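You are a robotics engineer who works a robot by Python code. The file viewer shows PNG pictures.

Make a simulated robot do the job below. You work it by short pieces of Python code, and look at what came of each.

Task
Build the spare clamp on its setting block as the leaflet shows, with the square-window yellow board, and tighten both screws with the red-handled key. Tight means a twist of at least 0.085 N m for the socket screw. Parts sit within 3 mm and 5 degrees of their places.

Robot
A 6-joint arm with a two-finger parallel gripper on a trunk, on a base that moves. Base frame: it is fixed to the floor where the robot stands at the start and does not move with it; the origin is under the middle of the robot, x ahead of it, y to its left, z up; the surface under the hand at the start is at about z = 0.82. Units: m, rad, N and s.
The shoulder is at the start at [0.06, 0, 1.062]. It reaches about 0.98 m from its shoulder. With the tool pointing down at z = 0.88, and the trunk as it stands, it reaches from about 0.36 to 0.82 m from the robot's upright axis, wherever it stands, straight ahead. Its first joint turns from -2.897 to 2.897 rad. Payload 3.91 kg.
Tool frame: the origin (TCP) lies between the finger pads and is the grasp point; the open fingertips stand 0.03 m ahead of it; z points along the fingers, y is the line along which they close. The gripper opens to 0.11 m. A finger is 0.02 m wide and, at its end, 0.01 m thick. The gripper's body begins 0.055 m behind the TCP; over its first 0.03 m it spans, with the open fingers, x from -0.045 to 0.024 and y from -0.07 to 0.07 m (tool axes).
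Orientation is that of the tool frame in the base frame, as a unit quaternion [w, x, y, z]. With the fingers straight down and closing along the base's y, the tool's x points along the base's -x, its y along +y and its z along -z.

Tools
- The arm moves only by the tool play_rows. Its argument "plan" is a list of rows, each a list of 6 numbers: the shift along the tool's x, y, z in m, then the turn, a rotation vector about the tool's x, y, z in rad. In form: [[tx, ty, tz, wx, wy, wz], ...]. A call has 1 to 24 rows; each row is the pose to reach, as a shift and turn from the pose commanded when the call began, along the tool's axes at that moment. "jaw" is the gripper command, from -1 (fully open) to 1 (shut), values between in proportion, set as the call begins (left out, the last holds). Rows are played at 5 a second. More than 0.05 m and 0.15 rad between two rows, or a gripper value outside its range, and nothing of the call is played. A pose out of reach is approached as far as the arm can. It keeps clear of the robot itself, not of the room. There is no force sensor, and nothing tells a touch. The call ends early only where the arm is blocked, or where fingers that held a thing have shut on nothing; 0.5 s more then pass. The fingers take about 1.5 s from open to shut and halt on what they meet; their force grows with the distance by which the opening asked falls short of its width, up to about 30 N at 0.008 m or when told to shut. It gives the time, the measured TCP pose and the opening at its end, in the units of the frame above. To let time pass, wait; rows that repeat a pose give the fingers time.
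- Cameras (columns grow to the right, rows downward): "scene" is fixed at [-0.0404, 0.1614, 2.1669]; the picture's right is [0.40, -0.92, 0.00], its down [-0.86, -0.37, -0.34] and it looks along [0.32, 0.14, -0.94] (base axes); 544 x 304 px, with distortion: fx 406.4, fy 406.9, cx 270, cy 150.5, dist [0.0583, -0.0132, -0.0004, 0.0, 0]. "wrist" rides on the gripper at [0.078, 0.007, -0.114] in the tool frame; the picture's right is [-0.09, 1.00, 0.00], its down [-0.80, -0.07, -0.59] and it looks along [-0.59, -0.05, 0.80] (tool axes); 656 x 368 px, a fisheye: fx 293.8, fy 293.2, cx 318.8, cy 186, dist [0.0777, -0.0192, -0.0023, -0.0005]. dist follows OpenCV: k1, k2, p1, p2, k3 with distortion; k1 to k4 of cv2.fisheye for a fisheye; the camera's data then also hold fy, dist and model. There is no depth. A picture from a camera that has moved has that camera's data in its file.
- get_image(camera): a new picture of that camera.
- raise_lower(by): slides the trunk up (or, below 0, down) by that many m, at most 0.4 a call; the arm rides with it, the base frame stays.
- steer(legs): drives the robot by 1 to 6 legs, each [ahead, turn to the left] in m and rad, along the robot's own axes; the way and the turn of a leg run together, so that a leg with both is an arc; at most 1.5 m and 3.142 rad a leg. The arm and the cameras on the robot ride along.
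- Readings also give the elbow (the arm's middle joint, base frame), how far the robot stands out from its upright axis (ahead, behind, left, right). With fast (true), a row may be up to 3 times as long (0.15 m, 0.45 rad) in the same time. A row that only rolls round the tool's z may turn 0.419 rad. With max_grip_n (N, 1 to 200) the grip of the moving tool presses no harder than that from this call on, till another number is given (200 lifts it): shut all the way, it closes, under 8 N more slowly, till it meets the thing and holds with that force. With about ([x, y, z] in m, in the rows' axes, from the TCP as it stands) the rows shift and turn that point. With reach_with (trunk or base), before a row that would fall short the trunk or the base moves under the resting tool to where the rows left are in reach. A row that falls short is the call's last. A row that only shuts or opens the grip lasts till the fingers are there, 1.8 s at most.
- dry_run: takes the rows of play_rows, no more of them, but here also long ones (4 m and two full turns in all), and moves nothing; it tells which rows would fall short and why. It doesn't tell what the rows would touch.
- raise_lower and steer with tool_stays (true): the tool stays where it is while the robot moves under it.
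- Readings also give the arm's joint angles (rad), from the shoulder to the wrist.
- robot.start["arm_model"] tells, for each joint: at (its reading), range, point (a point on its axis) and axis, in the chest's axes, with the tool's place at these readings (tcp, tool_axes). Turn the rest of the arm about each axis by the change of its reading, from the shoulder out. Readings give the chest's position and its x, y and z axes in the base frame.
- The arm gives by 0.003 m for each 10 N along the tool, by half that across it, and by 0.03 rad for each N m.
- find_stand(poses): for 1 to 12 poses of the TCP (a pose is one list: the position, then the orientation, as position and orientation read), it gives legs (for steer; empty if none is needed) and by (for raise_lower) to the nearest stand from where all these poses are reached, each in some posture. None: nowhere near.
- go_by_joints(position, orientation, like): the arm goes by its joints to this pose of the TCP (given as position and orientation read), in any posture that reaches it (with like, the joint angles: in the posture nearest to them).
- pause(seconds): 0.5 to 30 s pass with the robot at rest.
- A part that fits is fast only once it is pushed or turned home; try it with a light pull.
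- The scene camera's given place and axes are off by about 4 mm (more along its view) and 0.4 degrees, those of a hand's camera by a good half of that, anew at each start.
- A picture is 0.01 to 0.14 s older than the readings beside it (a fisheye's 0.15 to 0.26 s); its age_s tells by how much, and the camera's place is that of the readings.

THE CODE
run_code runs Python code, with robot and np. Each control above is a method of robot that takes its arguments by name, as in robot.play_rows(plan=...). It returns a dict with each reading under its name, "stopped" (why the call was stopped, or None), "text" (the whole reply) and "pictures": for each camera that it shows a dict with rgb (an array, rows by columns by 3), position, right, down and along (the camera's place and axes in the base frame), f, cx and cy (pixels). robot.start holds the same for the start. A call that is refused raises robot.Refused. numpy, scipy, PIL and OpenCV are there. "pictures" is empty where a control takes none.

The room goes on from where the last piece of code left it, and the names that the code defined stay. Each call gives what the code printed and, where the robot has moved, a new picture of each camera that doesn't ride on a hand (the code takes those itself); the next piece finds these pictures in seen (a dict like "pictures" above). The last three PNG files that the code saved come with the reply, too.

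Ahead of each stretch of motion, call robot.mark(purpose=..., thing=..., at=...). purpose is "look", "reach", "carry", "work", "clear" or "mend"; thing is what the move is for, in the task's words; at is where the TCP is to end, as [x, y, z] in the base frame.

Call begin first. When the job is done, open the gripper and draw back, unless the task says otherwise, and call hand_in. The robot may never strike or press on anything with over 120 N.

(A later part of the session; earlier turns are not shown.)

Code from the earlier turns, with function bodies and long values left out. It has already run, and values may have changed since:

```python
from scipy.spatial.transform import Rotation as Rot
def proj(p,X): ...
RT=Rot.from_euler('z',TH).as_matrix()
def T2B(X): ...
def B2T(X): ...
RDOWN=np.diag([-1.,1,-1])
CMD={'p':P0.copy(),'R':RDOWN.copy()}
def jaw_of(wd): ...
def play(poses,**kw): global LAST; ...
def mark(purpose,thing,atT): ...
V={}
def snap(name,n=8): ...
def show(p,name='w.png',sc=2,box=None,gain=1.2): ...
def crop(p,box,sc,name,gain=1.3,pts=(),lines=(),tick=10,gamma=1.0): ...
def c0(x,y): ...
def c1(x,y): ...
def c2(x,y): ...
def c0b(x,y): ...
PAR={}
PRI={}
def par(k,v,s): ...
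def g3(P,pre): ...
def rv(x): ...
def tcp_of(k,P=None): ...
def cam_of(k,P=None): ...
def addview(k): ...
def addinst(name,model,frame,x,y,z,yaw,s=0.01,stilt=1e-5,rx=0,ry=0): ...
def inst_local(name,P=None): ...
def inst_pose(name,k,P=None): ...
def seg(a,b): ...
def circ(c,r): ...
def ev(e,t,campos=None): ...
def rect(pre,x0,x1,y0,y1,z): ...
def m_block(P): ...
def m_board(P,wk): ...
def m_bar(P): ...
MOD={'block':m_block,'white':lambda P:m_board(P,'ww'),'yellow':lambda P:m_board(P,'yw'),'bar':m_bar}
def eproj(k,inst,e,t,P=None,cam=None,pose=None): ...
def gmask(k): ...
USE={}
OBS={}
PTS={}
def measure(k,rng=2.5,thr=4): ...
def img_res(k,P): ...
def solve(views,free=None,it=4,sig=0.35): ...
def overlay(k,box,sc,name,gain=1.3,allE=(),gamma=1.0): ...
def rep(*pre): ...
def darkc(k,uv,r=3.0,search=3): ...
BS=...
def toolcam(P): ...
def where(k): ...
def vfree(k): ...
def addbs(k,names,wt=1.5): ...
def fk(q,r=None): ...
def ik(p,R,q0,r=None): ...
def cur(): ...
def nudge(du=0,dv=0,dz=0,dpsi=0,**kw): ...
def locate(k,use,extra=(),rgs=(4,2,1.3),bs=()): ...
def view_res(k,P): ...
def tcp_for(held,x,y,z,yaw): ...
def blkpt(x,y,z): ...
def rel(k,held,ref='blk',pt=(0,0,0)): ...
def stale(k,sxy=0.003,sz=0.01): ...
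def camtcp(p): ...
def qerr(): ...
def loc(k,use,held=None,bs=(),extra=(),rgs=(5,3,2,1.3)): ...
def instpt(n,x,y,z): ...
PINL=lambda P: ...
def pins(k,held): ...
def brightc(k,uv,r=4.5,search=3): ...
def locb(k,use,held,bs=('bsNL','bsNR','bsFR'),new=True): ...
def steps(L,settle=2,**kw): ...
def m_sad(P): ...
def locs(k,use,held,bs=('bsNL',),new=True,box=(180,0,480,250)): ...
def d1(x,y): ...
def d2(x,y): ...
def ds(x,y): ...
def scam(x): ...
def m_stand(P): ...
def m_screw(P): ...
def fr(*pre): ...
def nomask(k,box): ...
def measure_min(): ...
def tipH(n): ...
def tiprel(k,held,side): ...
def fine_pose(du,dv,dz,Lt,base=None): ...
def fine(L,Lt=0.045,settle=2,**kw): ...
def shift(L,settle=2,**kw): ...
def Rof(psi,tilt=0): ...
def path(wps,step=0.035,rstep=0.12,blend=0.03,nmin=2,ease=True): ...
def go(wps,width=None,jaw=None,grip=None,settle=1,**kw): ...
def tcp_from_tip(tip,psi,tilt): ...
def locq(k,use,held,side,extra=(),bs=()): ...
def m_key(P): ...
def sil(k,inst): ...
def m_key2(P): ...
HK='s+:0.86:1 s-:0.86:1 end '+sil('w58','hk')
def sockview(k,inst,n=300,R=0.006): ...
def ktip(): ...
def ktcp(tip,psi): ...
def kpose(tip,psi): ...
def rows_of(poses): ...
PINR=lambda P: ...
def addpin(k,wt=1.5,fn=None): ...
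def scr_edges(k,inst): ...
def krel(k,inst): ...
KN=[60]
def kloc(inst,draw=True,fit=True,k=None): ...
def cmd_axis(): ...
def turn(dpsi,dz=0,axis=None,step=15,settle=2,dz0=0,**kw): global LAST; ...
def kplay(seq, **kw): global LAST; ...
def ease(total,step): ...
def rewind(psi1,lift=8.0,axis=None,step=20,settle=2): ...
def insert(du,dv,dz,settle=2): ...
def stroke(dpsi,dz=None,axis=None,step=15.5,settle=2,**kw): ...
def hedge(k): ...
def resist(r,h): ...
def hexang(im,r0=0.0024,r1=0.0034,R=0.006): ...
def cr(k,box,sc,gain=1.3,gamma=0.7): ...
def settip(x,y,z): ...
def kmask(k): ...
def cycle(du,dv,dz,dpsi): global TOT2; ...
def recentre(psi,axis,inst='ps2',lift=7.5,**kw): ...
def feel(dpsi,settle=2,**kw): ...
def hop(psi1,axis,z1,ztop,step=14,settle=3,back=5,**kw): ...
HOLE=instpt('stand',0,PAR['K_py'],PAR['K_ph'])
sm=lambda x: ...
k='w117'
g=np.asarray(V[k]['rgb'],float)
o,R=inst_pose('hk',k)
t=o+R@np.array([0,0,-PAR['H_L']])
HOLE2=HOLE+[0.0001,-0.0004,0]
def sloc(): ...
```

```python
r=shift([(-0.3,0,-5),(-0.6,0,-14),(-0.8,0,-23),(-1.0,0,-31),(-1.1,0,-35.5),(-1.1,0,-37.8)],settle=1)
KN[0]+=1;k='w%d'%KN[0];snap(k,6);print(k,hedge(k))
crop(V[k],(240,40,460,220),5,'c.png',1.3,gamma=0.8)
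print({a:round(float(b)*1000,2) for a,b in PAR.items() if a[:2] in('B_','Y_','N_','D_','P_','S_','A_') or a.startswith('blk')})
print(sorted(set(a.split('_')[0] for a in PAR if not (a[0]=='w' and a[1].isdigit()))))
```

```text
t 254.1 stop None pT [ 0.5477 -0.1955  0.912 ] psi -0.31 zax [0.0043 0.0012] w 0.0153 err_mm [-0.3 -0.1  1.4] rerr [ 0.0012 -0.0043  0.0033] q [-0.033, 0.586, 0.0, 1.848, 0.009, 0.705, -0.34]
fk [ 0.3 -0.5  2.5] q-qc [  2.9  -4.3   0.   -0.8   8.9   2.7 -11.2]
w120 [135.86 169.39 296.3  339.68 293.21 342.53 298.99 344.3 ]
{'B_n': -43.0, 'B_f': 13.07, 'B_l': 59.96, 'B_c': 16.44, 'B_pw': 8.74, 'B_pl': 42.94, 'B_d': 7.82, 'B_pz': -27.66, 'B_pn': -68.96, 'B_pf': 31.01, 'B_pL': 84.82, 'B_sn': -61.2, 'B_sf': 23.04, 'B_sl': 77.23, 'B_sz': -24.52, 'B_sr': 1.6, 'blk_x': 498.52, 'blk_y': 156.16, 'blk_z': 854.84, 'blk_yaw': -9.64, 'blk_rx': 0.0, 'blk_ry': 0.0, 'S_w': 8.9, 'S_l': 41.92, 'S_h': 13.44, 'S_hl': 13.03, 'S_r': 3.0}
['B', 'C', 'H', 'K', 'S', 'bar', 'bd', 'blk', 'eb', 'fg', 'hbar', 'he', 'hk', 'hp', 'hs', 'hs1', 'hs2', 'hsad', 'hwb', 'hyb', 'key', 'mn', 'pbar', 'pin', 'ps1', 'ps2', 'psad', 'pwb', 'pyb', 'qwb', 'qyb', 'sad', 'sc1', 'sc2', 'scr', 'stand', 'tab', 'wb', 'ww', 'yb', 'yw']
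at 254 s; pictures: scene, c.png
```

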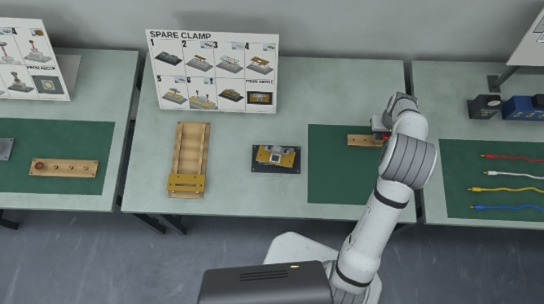

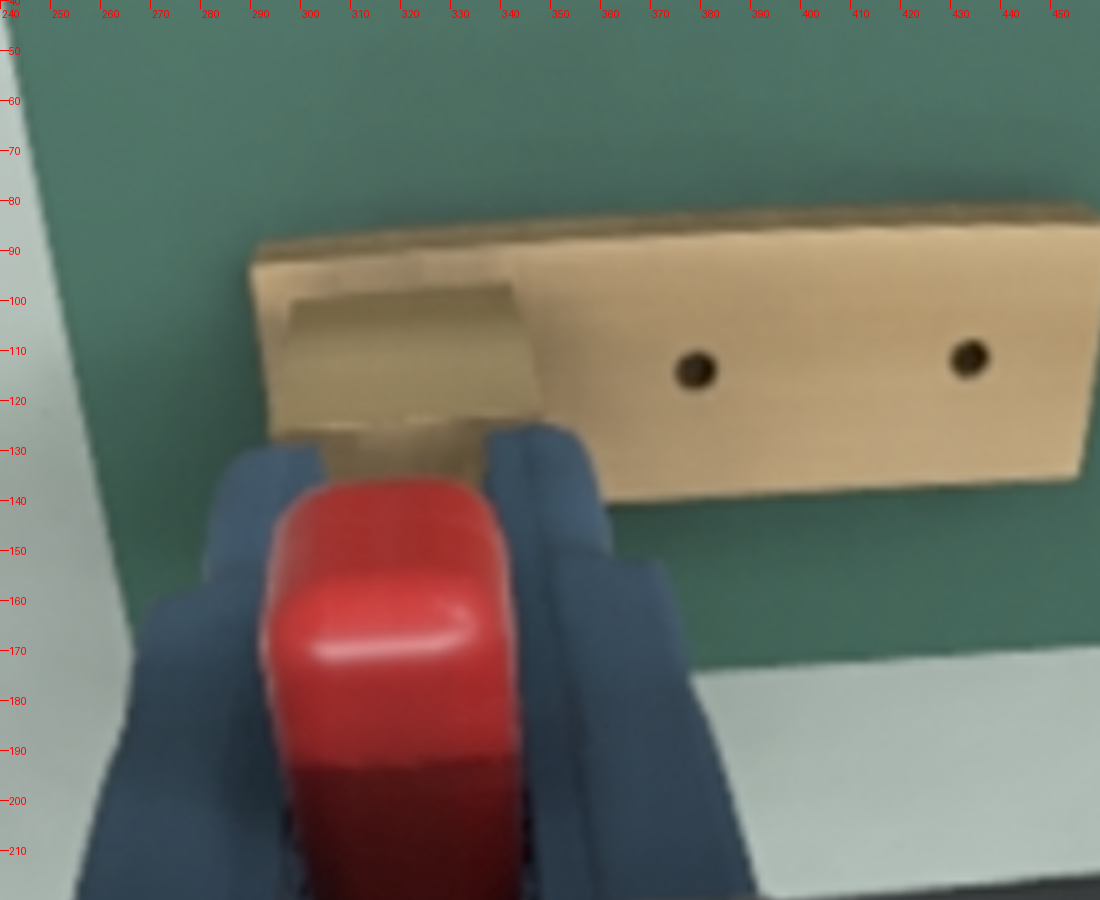

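```python
def xf(E,pre,o,yaw):
    R=rv([0,0,yaw]);o=np.array(o);out={}
    for n,e in E.items():
        if e[0]=='s':out[pre+n]=('s',o+R@e[1],o+R@e[2])
        elif e[0]=='c':out[pre+n]=('c',o+R@e[1],e[2])
        else:out[pre+n]=('y',o+R@e[1],o+R@e[2])+tuple(e[3:])
    return out
def m_asm(P):
    E=xf(m_board(P,'yw'),'y',[0,0,P['A_yz']],0)
    E.update(xf(m_board(P,'ww'),'w',[P['A_wx'],P['A_wy'],P['A_wz']],P['A_wa']))
    E.update(xf(m_sad(P),'s',[P['A_sx'],P['A_sy'],P['A_sz']],P['A_sa']))
    return E
MOD['asm']=m_asm
par('A_yz',0.0056,0.0002);par('A_wz',0.0027,0.0002);par('A_sz',0.01282,0.0001)
for a in('wx','wy','sx','sy'):par('A_'+a,0,0.001)
for a in('wa','sa'):par('A_'+a,0,0.01)
addinst('asm0','asm','T',*g3(PAR,'blk_'),-0.5,s=0.002);PRI['asm0_z']=(PAR['blk_z'],1e-5)
AE='yoN yoL yoR ywN ywL ywR wwN wwL wwR wwF seL seR snL:0.4:1 snR:0.4:1 sfL:0.4:1'
for k in('w113','w114'):
    u=dict(USE[k]);u.pop('psad',None);u.pop('ps1',None);u['asm0']=AE
    locate(k,u,extra=('asm0_','A_'),rgs=(2.5,1.5,1.2));rel(k,'asm0')
overlay('w114',(220,10,460,160),5.5,'a.png',1.1)
from scipy.optimize import least_squares
def scp(X):return proj(scam() if False else V['s_mis'],X)
ob,Rb=inst_pose('blk',None)
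cal=[([PAR['B_sf'],PAR['B_sl'],PAR['B_sz']],(254.4,146.3)),([PAR['B_sf'],-PAR['B_sl'],PAR['B_sz']],(298.0,147.9)),([PAR['B_sn'],PAR['B_sl'],PAR['B_sz']],(252.9,169.0)),([PAR['B_sn'],-PAR['B_sl'],PAR['B_sz']],(297.5,170.5))]
offs=np.array([np.array(m)-scp(ob+Rb@np.array(X)) for X,m in cal]);print(offs);off=offs.mean(0)
z=PAR['A_yz']
pp=[([PAR['pin_x'],PAR['pin_y'],z],(260.0,154.6)),([PAR['pin_x'],-PAR['pin_y'],z],(289.3,161.0)),([0,0.028,0.017],(268.8,147.2)),([0,-0.028,0.017],(284.8,150.9)),([PAR['bd_n'],PAR['bd_l'],z],(255.1,159.3)),([PAR['bd_n'],-PAR['bd_l'],z],(291.7,167.3)),([PAR['bd_f'],-PAR['bd_l'],z],(295.5,151.7))]
def rs(x):
    R=rv([x[4],x[5],0])@rv([0,0,x[3]]);return np.r_[np.concatenate([scp(ob+Rb@(x[:3]+R@np.array(X)))+off-m for X,m in pp])/0.3,(x[2]-0.006)/0.002,x[4]/0.05,(x[5]-0.1)/0.1]
s=least_squares(rs,[0,0,0.006,-0.2,0,0.1]);print(np.round(s.x[:3]*1000,1),np.round(np.degrees(s.x[3:]),1),np.round(s.fun,1));ASM_S=s.x
```

```text
{'w113': (168, 0.25)}
w113 tcp [487.55 128.36 956.74] psi -3.66 tip [487.6  128.24 926.74] err [0.95 0.42 0.24] rerr [-4.  -1.8 -2.9]
A_yz 5.32(0.15)  A_wz 2.71(0.20)  A_sz 12.85(0.10)  A_wx -0.59(0.13)  A_wy 0.04(0.20)  A_sx -0.94(0.13)  A_sy 0.34(0.13)  A_wa -1.19(6.79)  A_sa -0.88(3.61)  asm0_x 498.86(0.12)  asm0_y 156.58(0.13)  asm0_yaw -0.29(0.17)
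asm0 in blk [0.34 0.42 0.  ] yaw 0.26 zaxis [0. 0.]
{'w114': (169, 0.23)}
w114 tcp [487.43 128.86 950.82] psi -3.78 tip [487.5  128.72 920.82] err [1.03 0.52 1.52] rerr [-4.8 -2.2 -4.9]
A_yz 5.39(0.15)  A_wz 2.70(0.20)  A_sz 12.85(0.10)  A_wx -0.58(0.13)  A_wy 0.02(0.19)  A_sx -0.94(0.12)  A_sy 0.35(0.13)  A_wa -1.20(6.76)  A_sa -2.85(3.49)  asm0_x 498.95(0.12)  asm0_y 156.52(0.13)  asm0_yaw -0.17(0.17)
asm0 in blk [0.42 0.36 0.  ] yaw 0.38 zaxis [0. 0.]
[[-1.522  -0.6202]
 [-1.8903 -0.9509]
 [-1.5836 -0.8251]
 [-1.8651 -1.3424]]
[-3.8 -2.2  6.5] [-11.1  -0.8   4.5] [ 0.4  0.   0.8  0.4 -0.5  0.3 -0.  -0.2  1.1 -0.4 -0.7 -0.2 -1.1  0.2  0.3 -0.3 -0.2]
at 254 s; pictures: a.png
```

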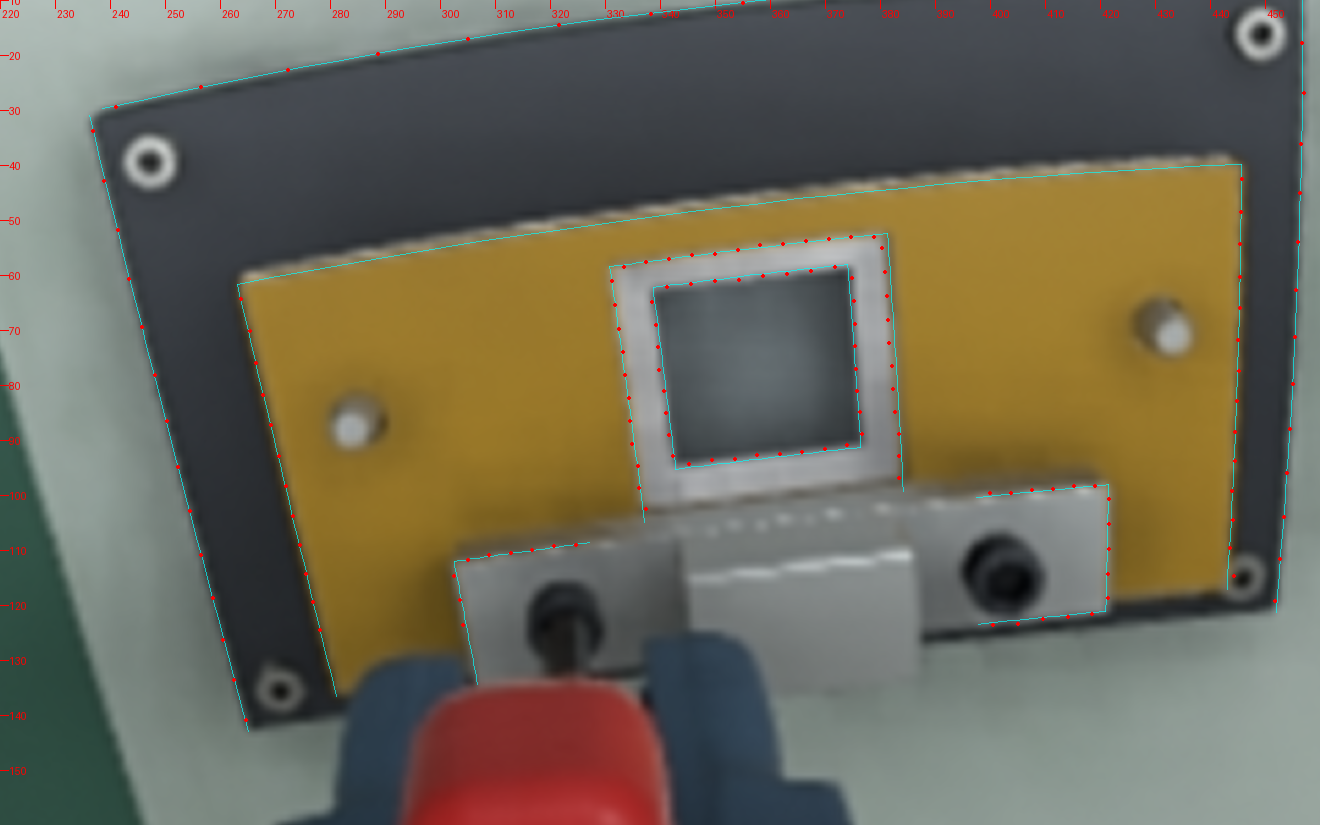

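```python
c=cur()
mark('clear','red-handled key',(c[0],c[1],0.992))
ps=[(CMD['p'],CMD['R'])]+path([(c[0],c[1],0.992,c[3])],step=0.03)
r=play(ps,jaw=jaw_of(0.042))
KN[0]+=1;k='w%d'%KN[0];snap(k,4);crop(V[k],(200,20,480,230),4,'c.png',1.3,gamma=0.8)
AP=blkpt(*ASM_S[:3])
mark('mend','spare clamp, askew on its setting block',(AP[0],AP[1],0.905))
r=go([(0.505,0.115,0.975,-50,0)],settle=2)
KN[0]+=1;k='w%d'%KN[0];snap(k,10);print(k);crop(V[k],(220,0,480,180),5,'a.png',1.3,gamma=0.8)
```

```text
t 256.2 stop None pT [ 0.549  -0.1974  0.9926] psi -0.42 zax [0.0051 0.0051] w 0.0415 err_mm [ 1.  -2.   0.6] rerr [ 0.0051 -0.0051  0.0014] q [-0.03, 0.464, 0.0, 1.792, 0.007, 0.883, -0.342]
t 258.9 stop None pT [0.5053 0.1115 0.974 ] psi -50.00 zax [0. 0.] w 0.0415 err_mm [ 0.3 -3.5 -1. ] rerr [ 0.  0. -0.] q [-0.665, 0.382, 0.0, 1.991, -0.003, 0.768, 1.166]
w122
at 259 s; pictures: scene, c.png, a.png
```

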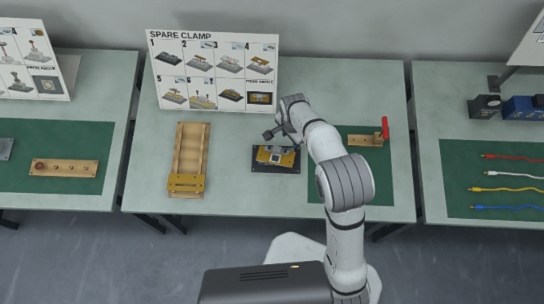

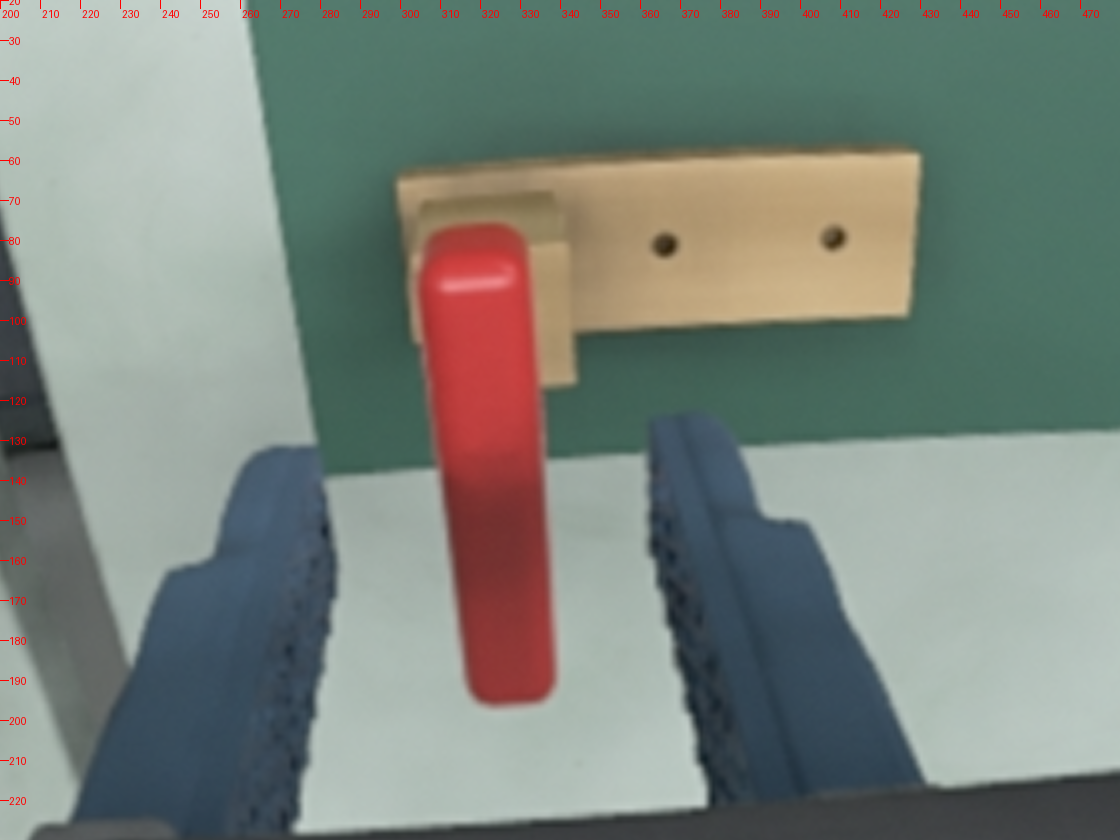

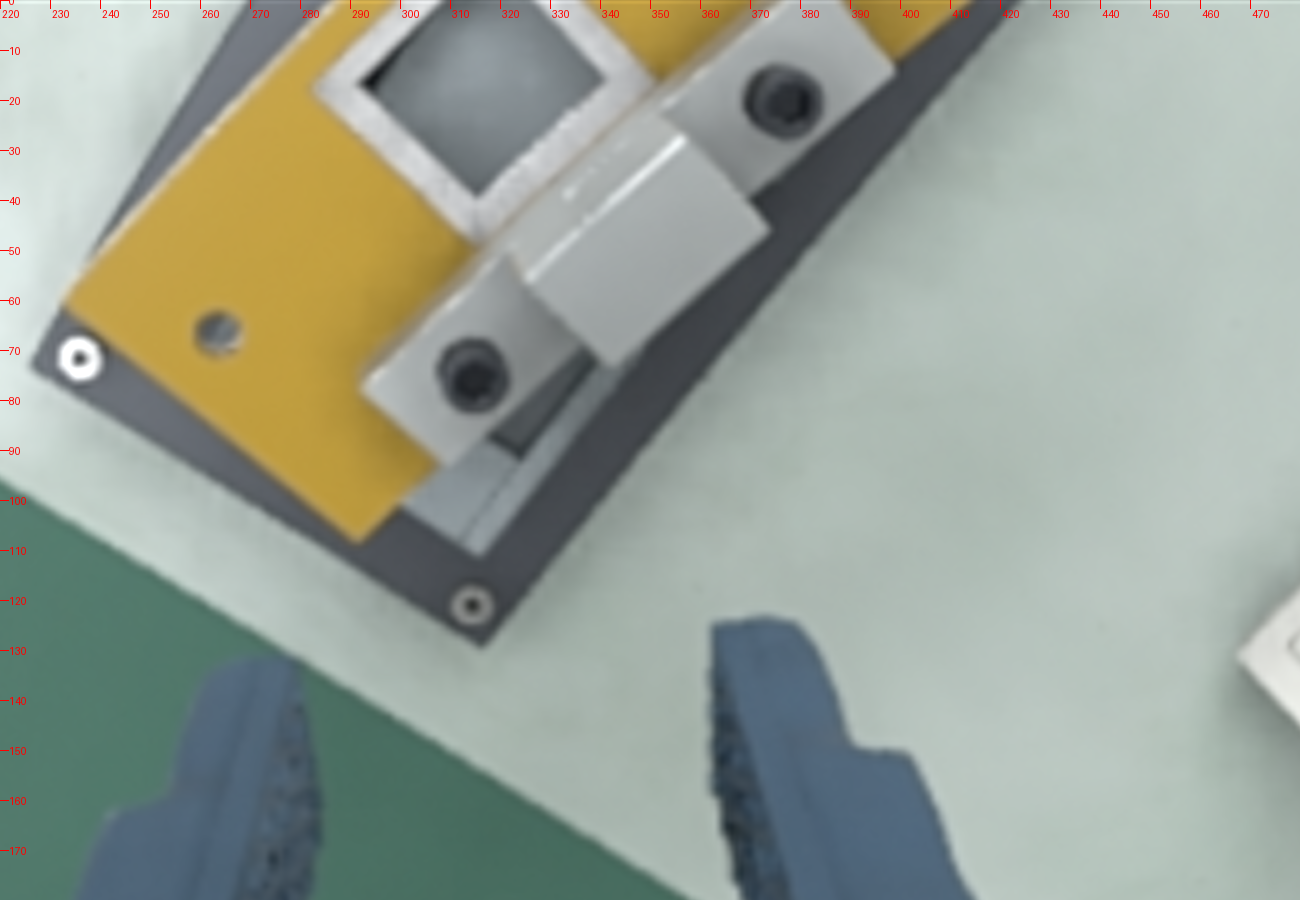

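```python
k='w122';addview(k);stale(k,0.003,0.003);PRI[k+'_rz']=(0,0.01)
addinst('asm','asm','T',*AP,np.degrees(ASM_S[3])-0.55,s=0.004,stilt=0.1,rx=ASM_S[4],ry=ASM_S[5])
z=PAR['A_yz']
C=lambda X:(lambda P,X=X:X)
PTS[k]=[('blk',BS['bsNR'],np.array([236,71.7]),1.5),('blk',BS['bsFR'],np.array([314.4,121]),1.5),
 ('asm',C([PAR['pin_x'],-PAR['pin_y'],z]),np.array([263.6,66.8]),1),('asm',C([PAR['bd_f'],-PAR['bd_l'],z]),np.array([291.6,108.8]),.5),('asm',C([PAR['bd_n'],-PAR['bd_l'],z]),np.array([232.4,61]),.5),
 ('asm',C([-0.0009+0.0089,0.0133,0.0263]),np.array([374.2,45.8]),.5),('asm',C([-0.0009+0.0089,0.0423,0.01285]),np.array([399.2,14]),.5)]
OBS[k]={};solve([k],vfree(k)+[n for n in PAR if n.startswith('asm_')],it=8);PTS[k]=[]
AE2='yoR yoF:0:0.13 yhpR ywR ywN:0:0.3 wwR wwF wwL:0.5:1 seL:0.5:1 seR sfL:0.3:1 sfR:0.3:1 stF stL:0.5:1'
locate(k,{'blk':'PR PF:0:0.75 PN:0:0.12 fR:0.3:1','asm':AE2},extra=('asm_',),rgs=(2.5,1.5,1.2),bs=('bsNR','bsFR'));rel(k,'asm')
overlay(k,(215,0,435,140),6,'a.png',1.2)
```

```text
bsNR [ 0.3 -0.1]
bsFR [ 0.1 -0.2]
{'w122': (141, 0.19)}
w122 tcp [504.35 112.66 974.22] psi -49.79 tip [504.36 112.66 944.22] err [-0.65 -2.34 -0.78] rerr [-0.2 -0.5  3.6]
asm_x 492.32(0.20)  asm_y 154.88(0.24)  asm_z 864.01(0.57)  asm_yaw -11.34(0.14)  asm_rx 11.91(5.96)  asm_ry 178.86(6.85)
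asm in blk [-6.19 -1.34  9.16] yaw -10.91 zaxis [178.  -10.1]
at 259 s; pictures: a.png
```

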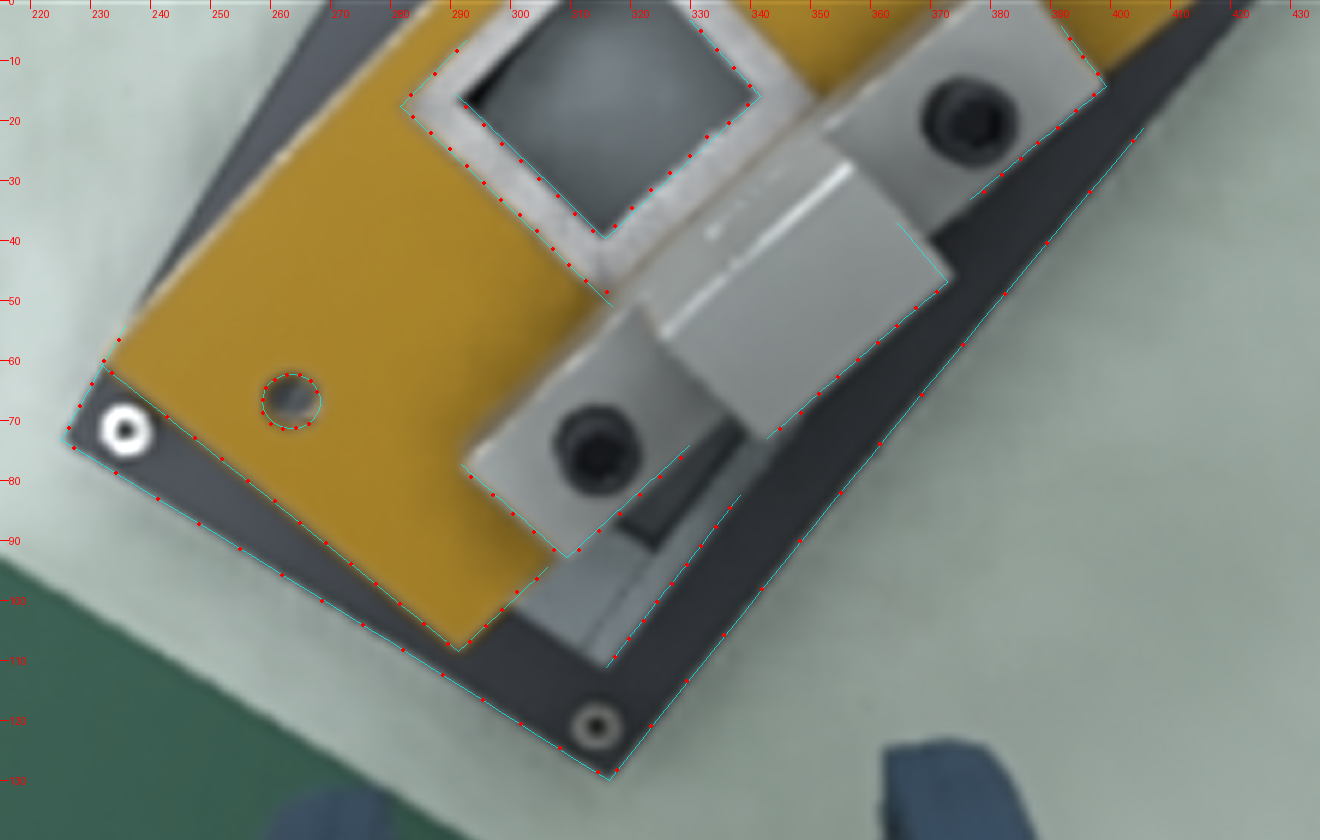

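```python
def segR(pa,Ra,pb,Rb,step=0.03,rstep=0.12):
    w_=Rot.from_matrix(Rb@Ra.T).as_rotvec();L=max(np.linalg.norm(pb-pa)/step,np.linalg.norm(w_)/rstep)
    return [(pa+(pb-pa)*s,rv(w_*s)@Ra) for s in ease(L,1.0)]
def grasp_pose(up):
    o,R=inst_pose('asm',None)
    return o+R@np.array([PAR['A_sx'],PAR['A_sy'],0.0405+up]),R@rv([0,0,-np.pi/2+PAR['A_sa']])@RDOWN
print(np.round(Rof(0,0)-RT@RDOWN,4))
p,R=grasp_pose(0.026);print(B2T(p))
r=play(segR(CMD['p'],CMD['R'],p,R)+[(p,R)]*2,jaw=jaw_of(0.034));CMD['psi']=-101.5;qerr()
KN[0]+=1;k='w%d'%KN[0];snap(k,10);addview(k);stale(k,0.002,0.003);PRI[k+'_rz']=(0,0.01)
overlay(k,(200,0,460,225),5,'a.png',1.2,allE=('asm','blk'))
```

```text
[[0. 0. 0.]
 [0. 0. 0.]
 [0. 0. 0.]]
[0.5033 0.1546 0.9296]
t 261.4 stop None pT [0.507  0.1551 0.9297] psi -101.42 zax [-0.1787  0.0117] w 0.0335 err_mm [3.6 0.5 0.1] rerr [-0.0003  0.0008 -0.0006] q [-0.717, 0.552, 0.0, 1.862, 0.093, 0.894, 2.051]
fk [ 1.7 -0.6  0.7] q-qc [ 2.8  1.3  0.  -5.   0.9  3.6 -3.1]
at 261 s; pictures: scene, a.png
```

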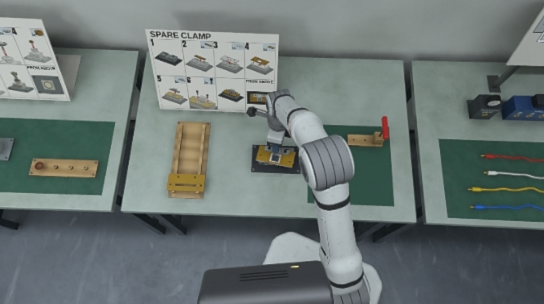

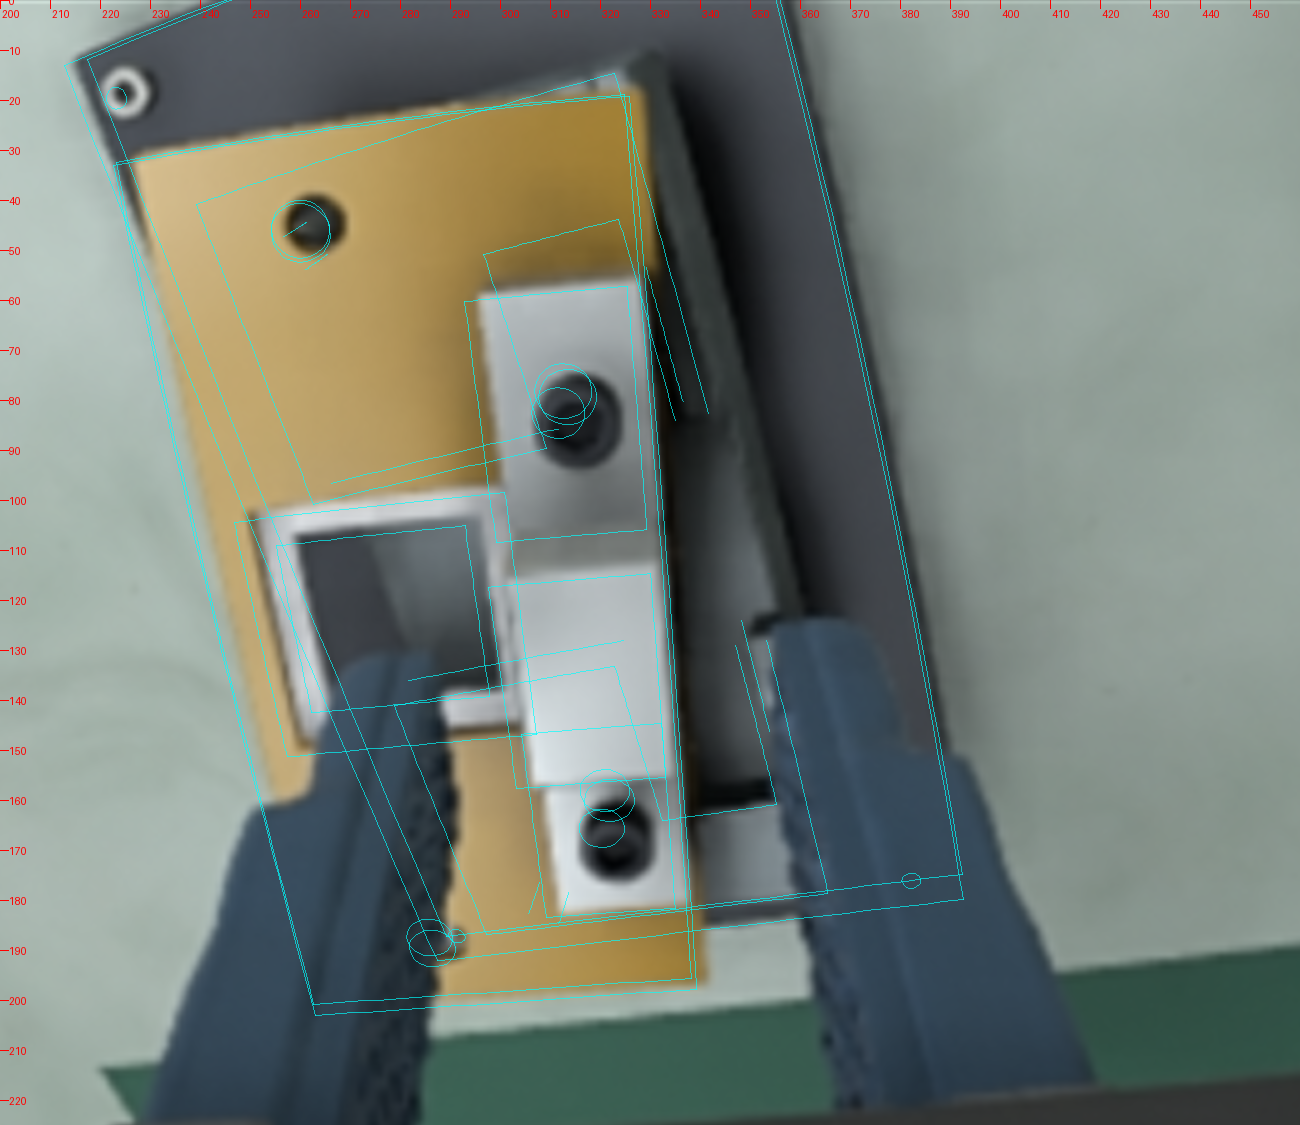

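```python
k='w123';OBS[k]={}
PTS[k]=[('blk',BS['bsNL'],np.array([225,18.3]),1.5),('asm',C([PAR['pin_x'],PAR['pin_y'],z]),np.array([263.2,44.8]),1),('asm',C([PAR['bd_f'],-PAR['bd_l'],z]),np.array([341.8,196.8]),1)]
fa=[n for n in PAR if n.startswith('asm_')]
solve([k,'w122'],vfree(k)+vfree('w122')+fa,it=6);PTS[k]=[]
USE[k]={'blk':'QF:0.42:0.85 QN:0.88:1 QL:0:0.2 pfR:0.1:0.3 peR:0.4:0.95','asm':'yoL:0:0.5 yoR:0.45:1 yoF:0:0.1 yoN:0.35:0.8 yhpL ywL:0.1:0.9 wwL wwN:0.3:1 wwF seR snL:0.2:1 snR:0.4:1 sfL:0.2:0.8 sfR:0.4:0.8 stF stN:0.35:1'}
addbs(k,('bsNL',))
for rg in(2.5,1.5,1.2):
    measure(k,rg);measure('w122',rg);o=solve([k,'w122'],vfree(k)+vfree('w122')+fa)
print(o);where(k);rep('asm_');rel(k,'asm')
overlay(k,(200,0,460,225),5,'a.png',1.2)
def hand_in_asm(k,inst='asm'):
    o,R=inst_pose(inst,k);t,Rt=tcp_of(k);H=Rt@RDOWN;Rr=R.T@H@rv([0,0,np.pi/2]);print('tcp in asm',np.round((t-o)@R*1000,2),'rot',np.round(Rot.from_matrix(Rr).as_rotvec()*1000,1))
hand_in_asm(k)
```

```text
bsNL [-0.3  0.1]
{'w123': (151, 0.28), 'w122': (141, 0.24)}
w123 tcp [505.34 154.28 928.84] psi -101.60 tip [499.97 154.56 899.33] err [ 2.03 -0.35 -0.76] rerr [-3.   1.4 -3.8]
asm_x 492.70(0.11)  asm_y 154.43(0.16)  asm_z 862.90(0.31)  asm_yaw -11.42(0.09)  asm_rx 7.93(3.18)  asm_ry 166.49(4.00)
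asm in blk [-5.81 -1.79  8.05] yaw -10.99 zaxis [165.8  -6.3]
tcp in asm [ 1.43  0.67 67.13] rot [-1.1 13.8 -5.4]
at 261 s; pictures: a.png
```

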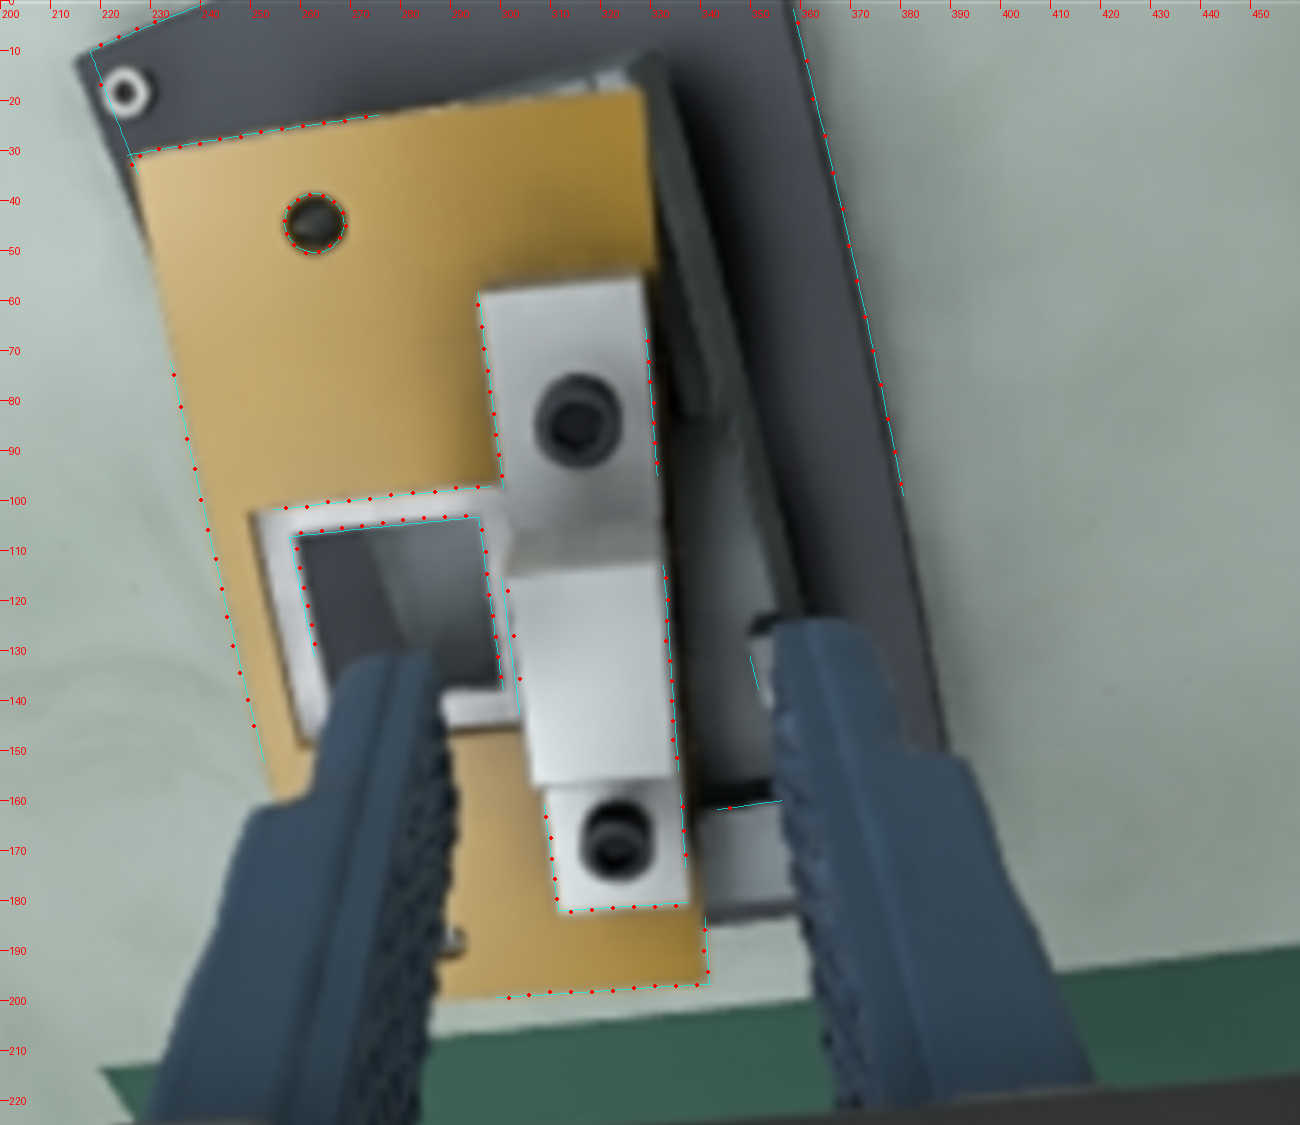

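```python
p,R=grasp_pose(-0.0003);p=p-T2B(np.array([0.0008,-0.0002,0]))
r=play(segR(CMD['p'],CMD['R'],p,R,step=0.012));qerr()
r=play([(p,R)]*2,jaw=1,max_grip_n=25);qerr()
KN[0]+=1;k='w%d'%KN[0];snap(k,10);addview(k);stale(k,0.002,0.003);PRI[k+'_rz']=(0,0.01);print(k)
overlay(k,(200,0,460,225),5,'a.png',1.2,allE=('asm',))
```

```text
t 262.6 stop None pT [0.4994 0.1561 0.9022] psi -101.49 zax [-0.1678  0.0042] w 0.0335 err_mm [ 1.6  1.2 -0.5] rerr [-0.0038  0.0021 -0.0005] q [-0.728, 0.588, 0.0, 1.895, 0.087, 0.817, 2.061]
fk [ 1.4  0.6 -0.1] q-qc [-0.9  4.1  0.  -7.4 -2.6  6.3  1.1]
t 263.8 stop None pT [0.4992 0.156  0.9021] psi -101.50 zax [-0.167   0.0069] w 0.0174 err_mm [ 1.5  1.1 -0.6] rerr [-0.0011  0.0013 -0.0007] q [-0.728, 0.586, 0.0, 1.895, 0.087, 0.82, 2.061]
fk [1.1 0.6 1. ] q-qc [-0.9  2.   0.  -7.4 -2.5  9.3  1. ]
w124
at 264 s; pictures: scene, a.png
```

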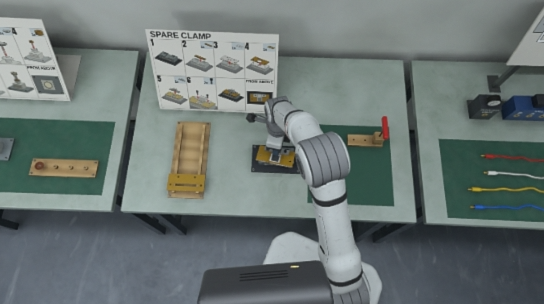

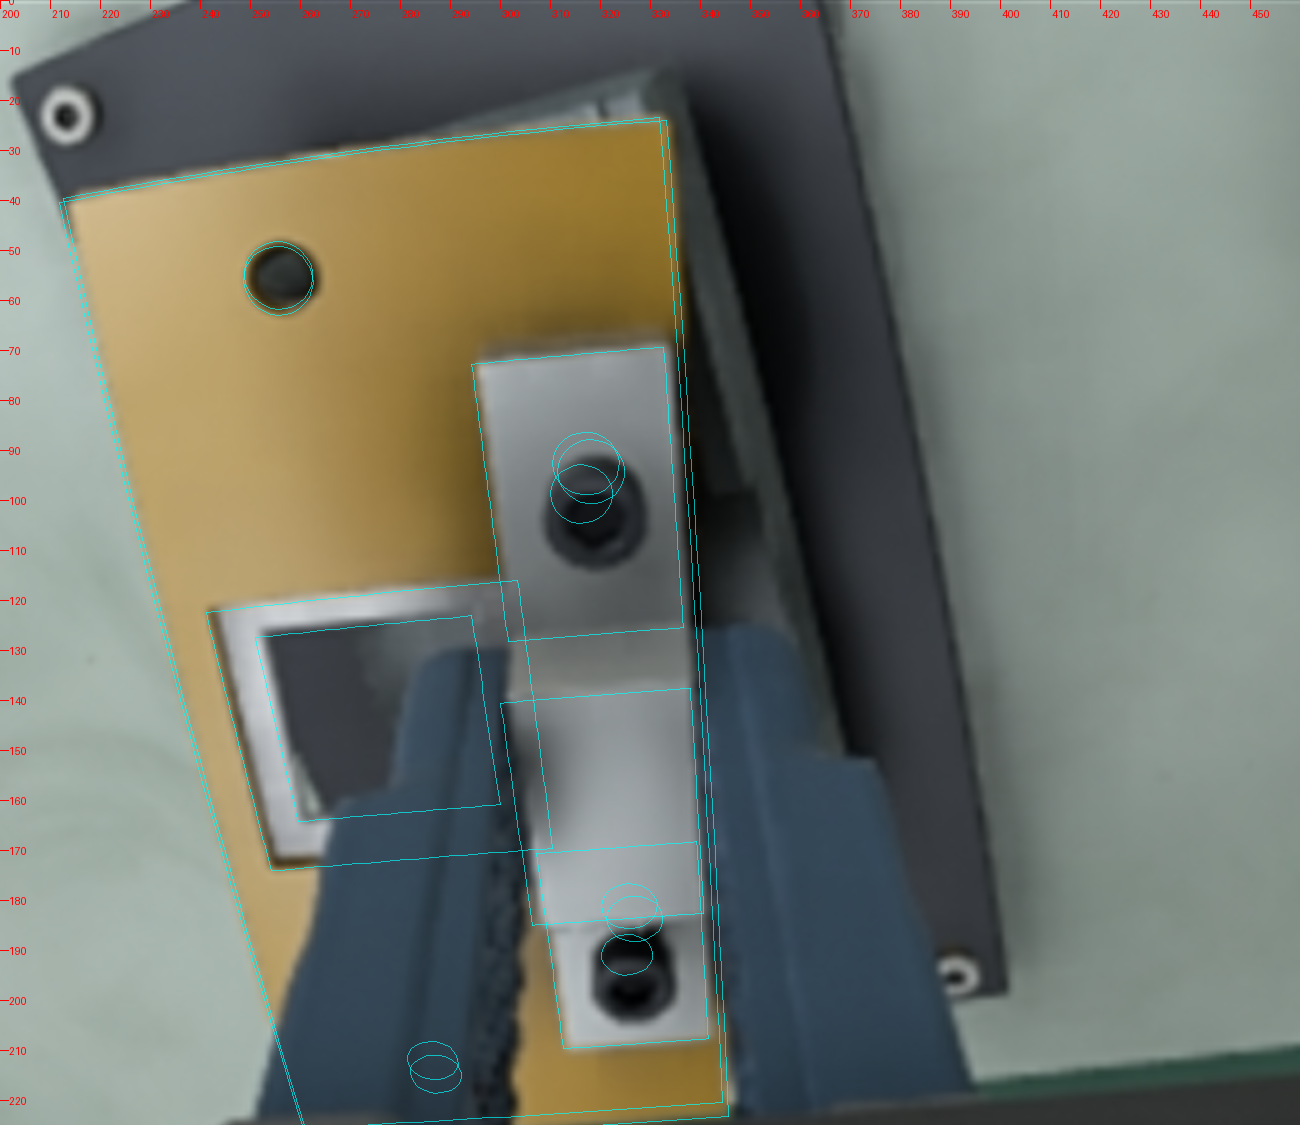

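```python
k='w124'
addinst('hasm','asm','H',0.0008,0.0009,-0.0405,90,s=0.002,stilt=0.008)
AE3='yoL:0:0.35 yoN:0.4:0.9 yoF:0.9:1 yhpL ywL:0.1:0.7 wwL:0:0.7 wwN:0.3:1 seR snL:0.2:1 snR:0.55:1 sfL:0.2:0.8 sfR:0.55:1'
fh=[n for n in PAR if n.startswith('hasm_')]
locate(k,{'hasm':AE3},extra=('hasm_',),rgs=(3,1.5,1.2))
def asm_pose(dx,dy,dz,dyaw=0.0):
    ob,Rb=inst_pose('blk',None);o=ob+Rb@np.array([dx,dy,dz])/1000;R=Rb@rv([0,0,np.radians(dyaw)])
    oh,Rh=inst_local('hasm');H=R@Rh.T;return o-H@oh,H@RDOWN
p,R=asm_pose(0.3-0.6,0.3,15.5,0.2);print(B2T(p))
mark('mend','spare clamp, back onto the pins of its setting block',B2T(asm_pose(0.3,0.3,0,0.2)[0]))
p1=CMD['p']+[0,0,0.008]
ps=[(CMD['p']+[0,0,0.002],CMD['R']),(CMD['p']+[0,0,0.0055],CMD['R']),(p1,CMD['R'])]+segR(p1,CMD['R'],p,R,rstep=0.06)+[(p,R)]*3
r=play(ps);CMD['psi']=-90.3;qerr()
KN[0]+=1;k='w%d'%KN[0];snap(k,10);addview(k);stale(k,0.002,0.003);PRI[k+'_rz']=(0,0.01);print(k)
USE[k]={'hasm':AE3};overlay(k,(190,0,440,225),5,'a.png',1.3,allE=('blk',),gamma=0.8);crop(V[k],(190,0,440,225),5,'c.png',1.4,gamma=0.7)
```

```text
{'w124': (94, 0.35)}
w124 tcp [499.24 155.99 902.1 ] psi -101.50 tip [494.23 156.2  872.52] err [ 1.52  1.15 -0.58] rerr [-1.1  1.3 -0.7]
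hasm_x 1.32(0.08)  hasm_y 0.88(0.07)  hasm_z -39.55(0.18)  hasm_yaw 90.24(0.08)  hasm_rx -4.01(3.90)  hasm_ry -6.87(3.67)
[0.4972 0.1575 0.9099]
t 266.5 stop None pT [0.4978 0.1585 0.9092] psi -90.78 zax [0.0022 0.0039] w 0.0173 err_mm [ 0.6  1.  -0.7] rerr [-0.0029  0.0019 -0.0033] q [-0.757, 0.51, 0.0, 2.004, 0.003, 0.623, 1.965]
fk [ 0.7 -1.2  0.7] q-qc [ 1.5 -0.1  0.  -2.5 -5.3  4.7  5.4]
w125
at 267 s; pictures: scene, a.png, c.png
```

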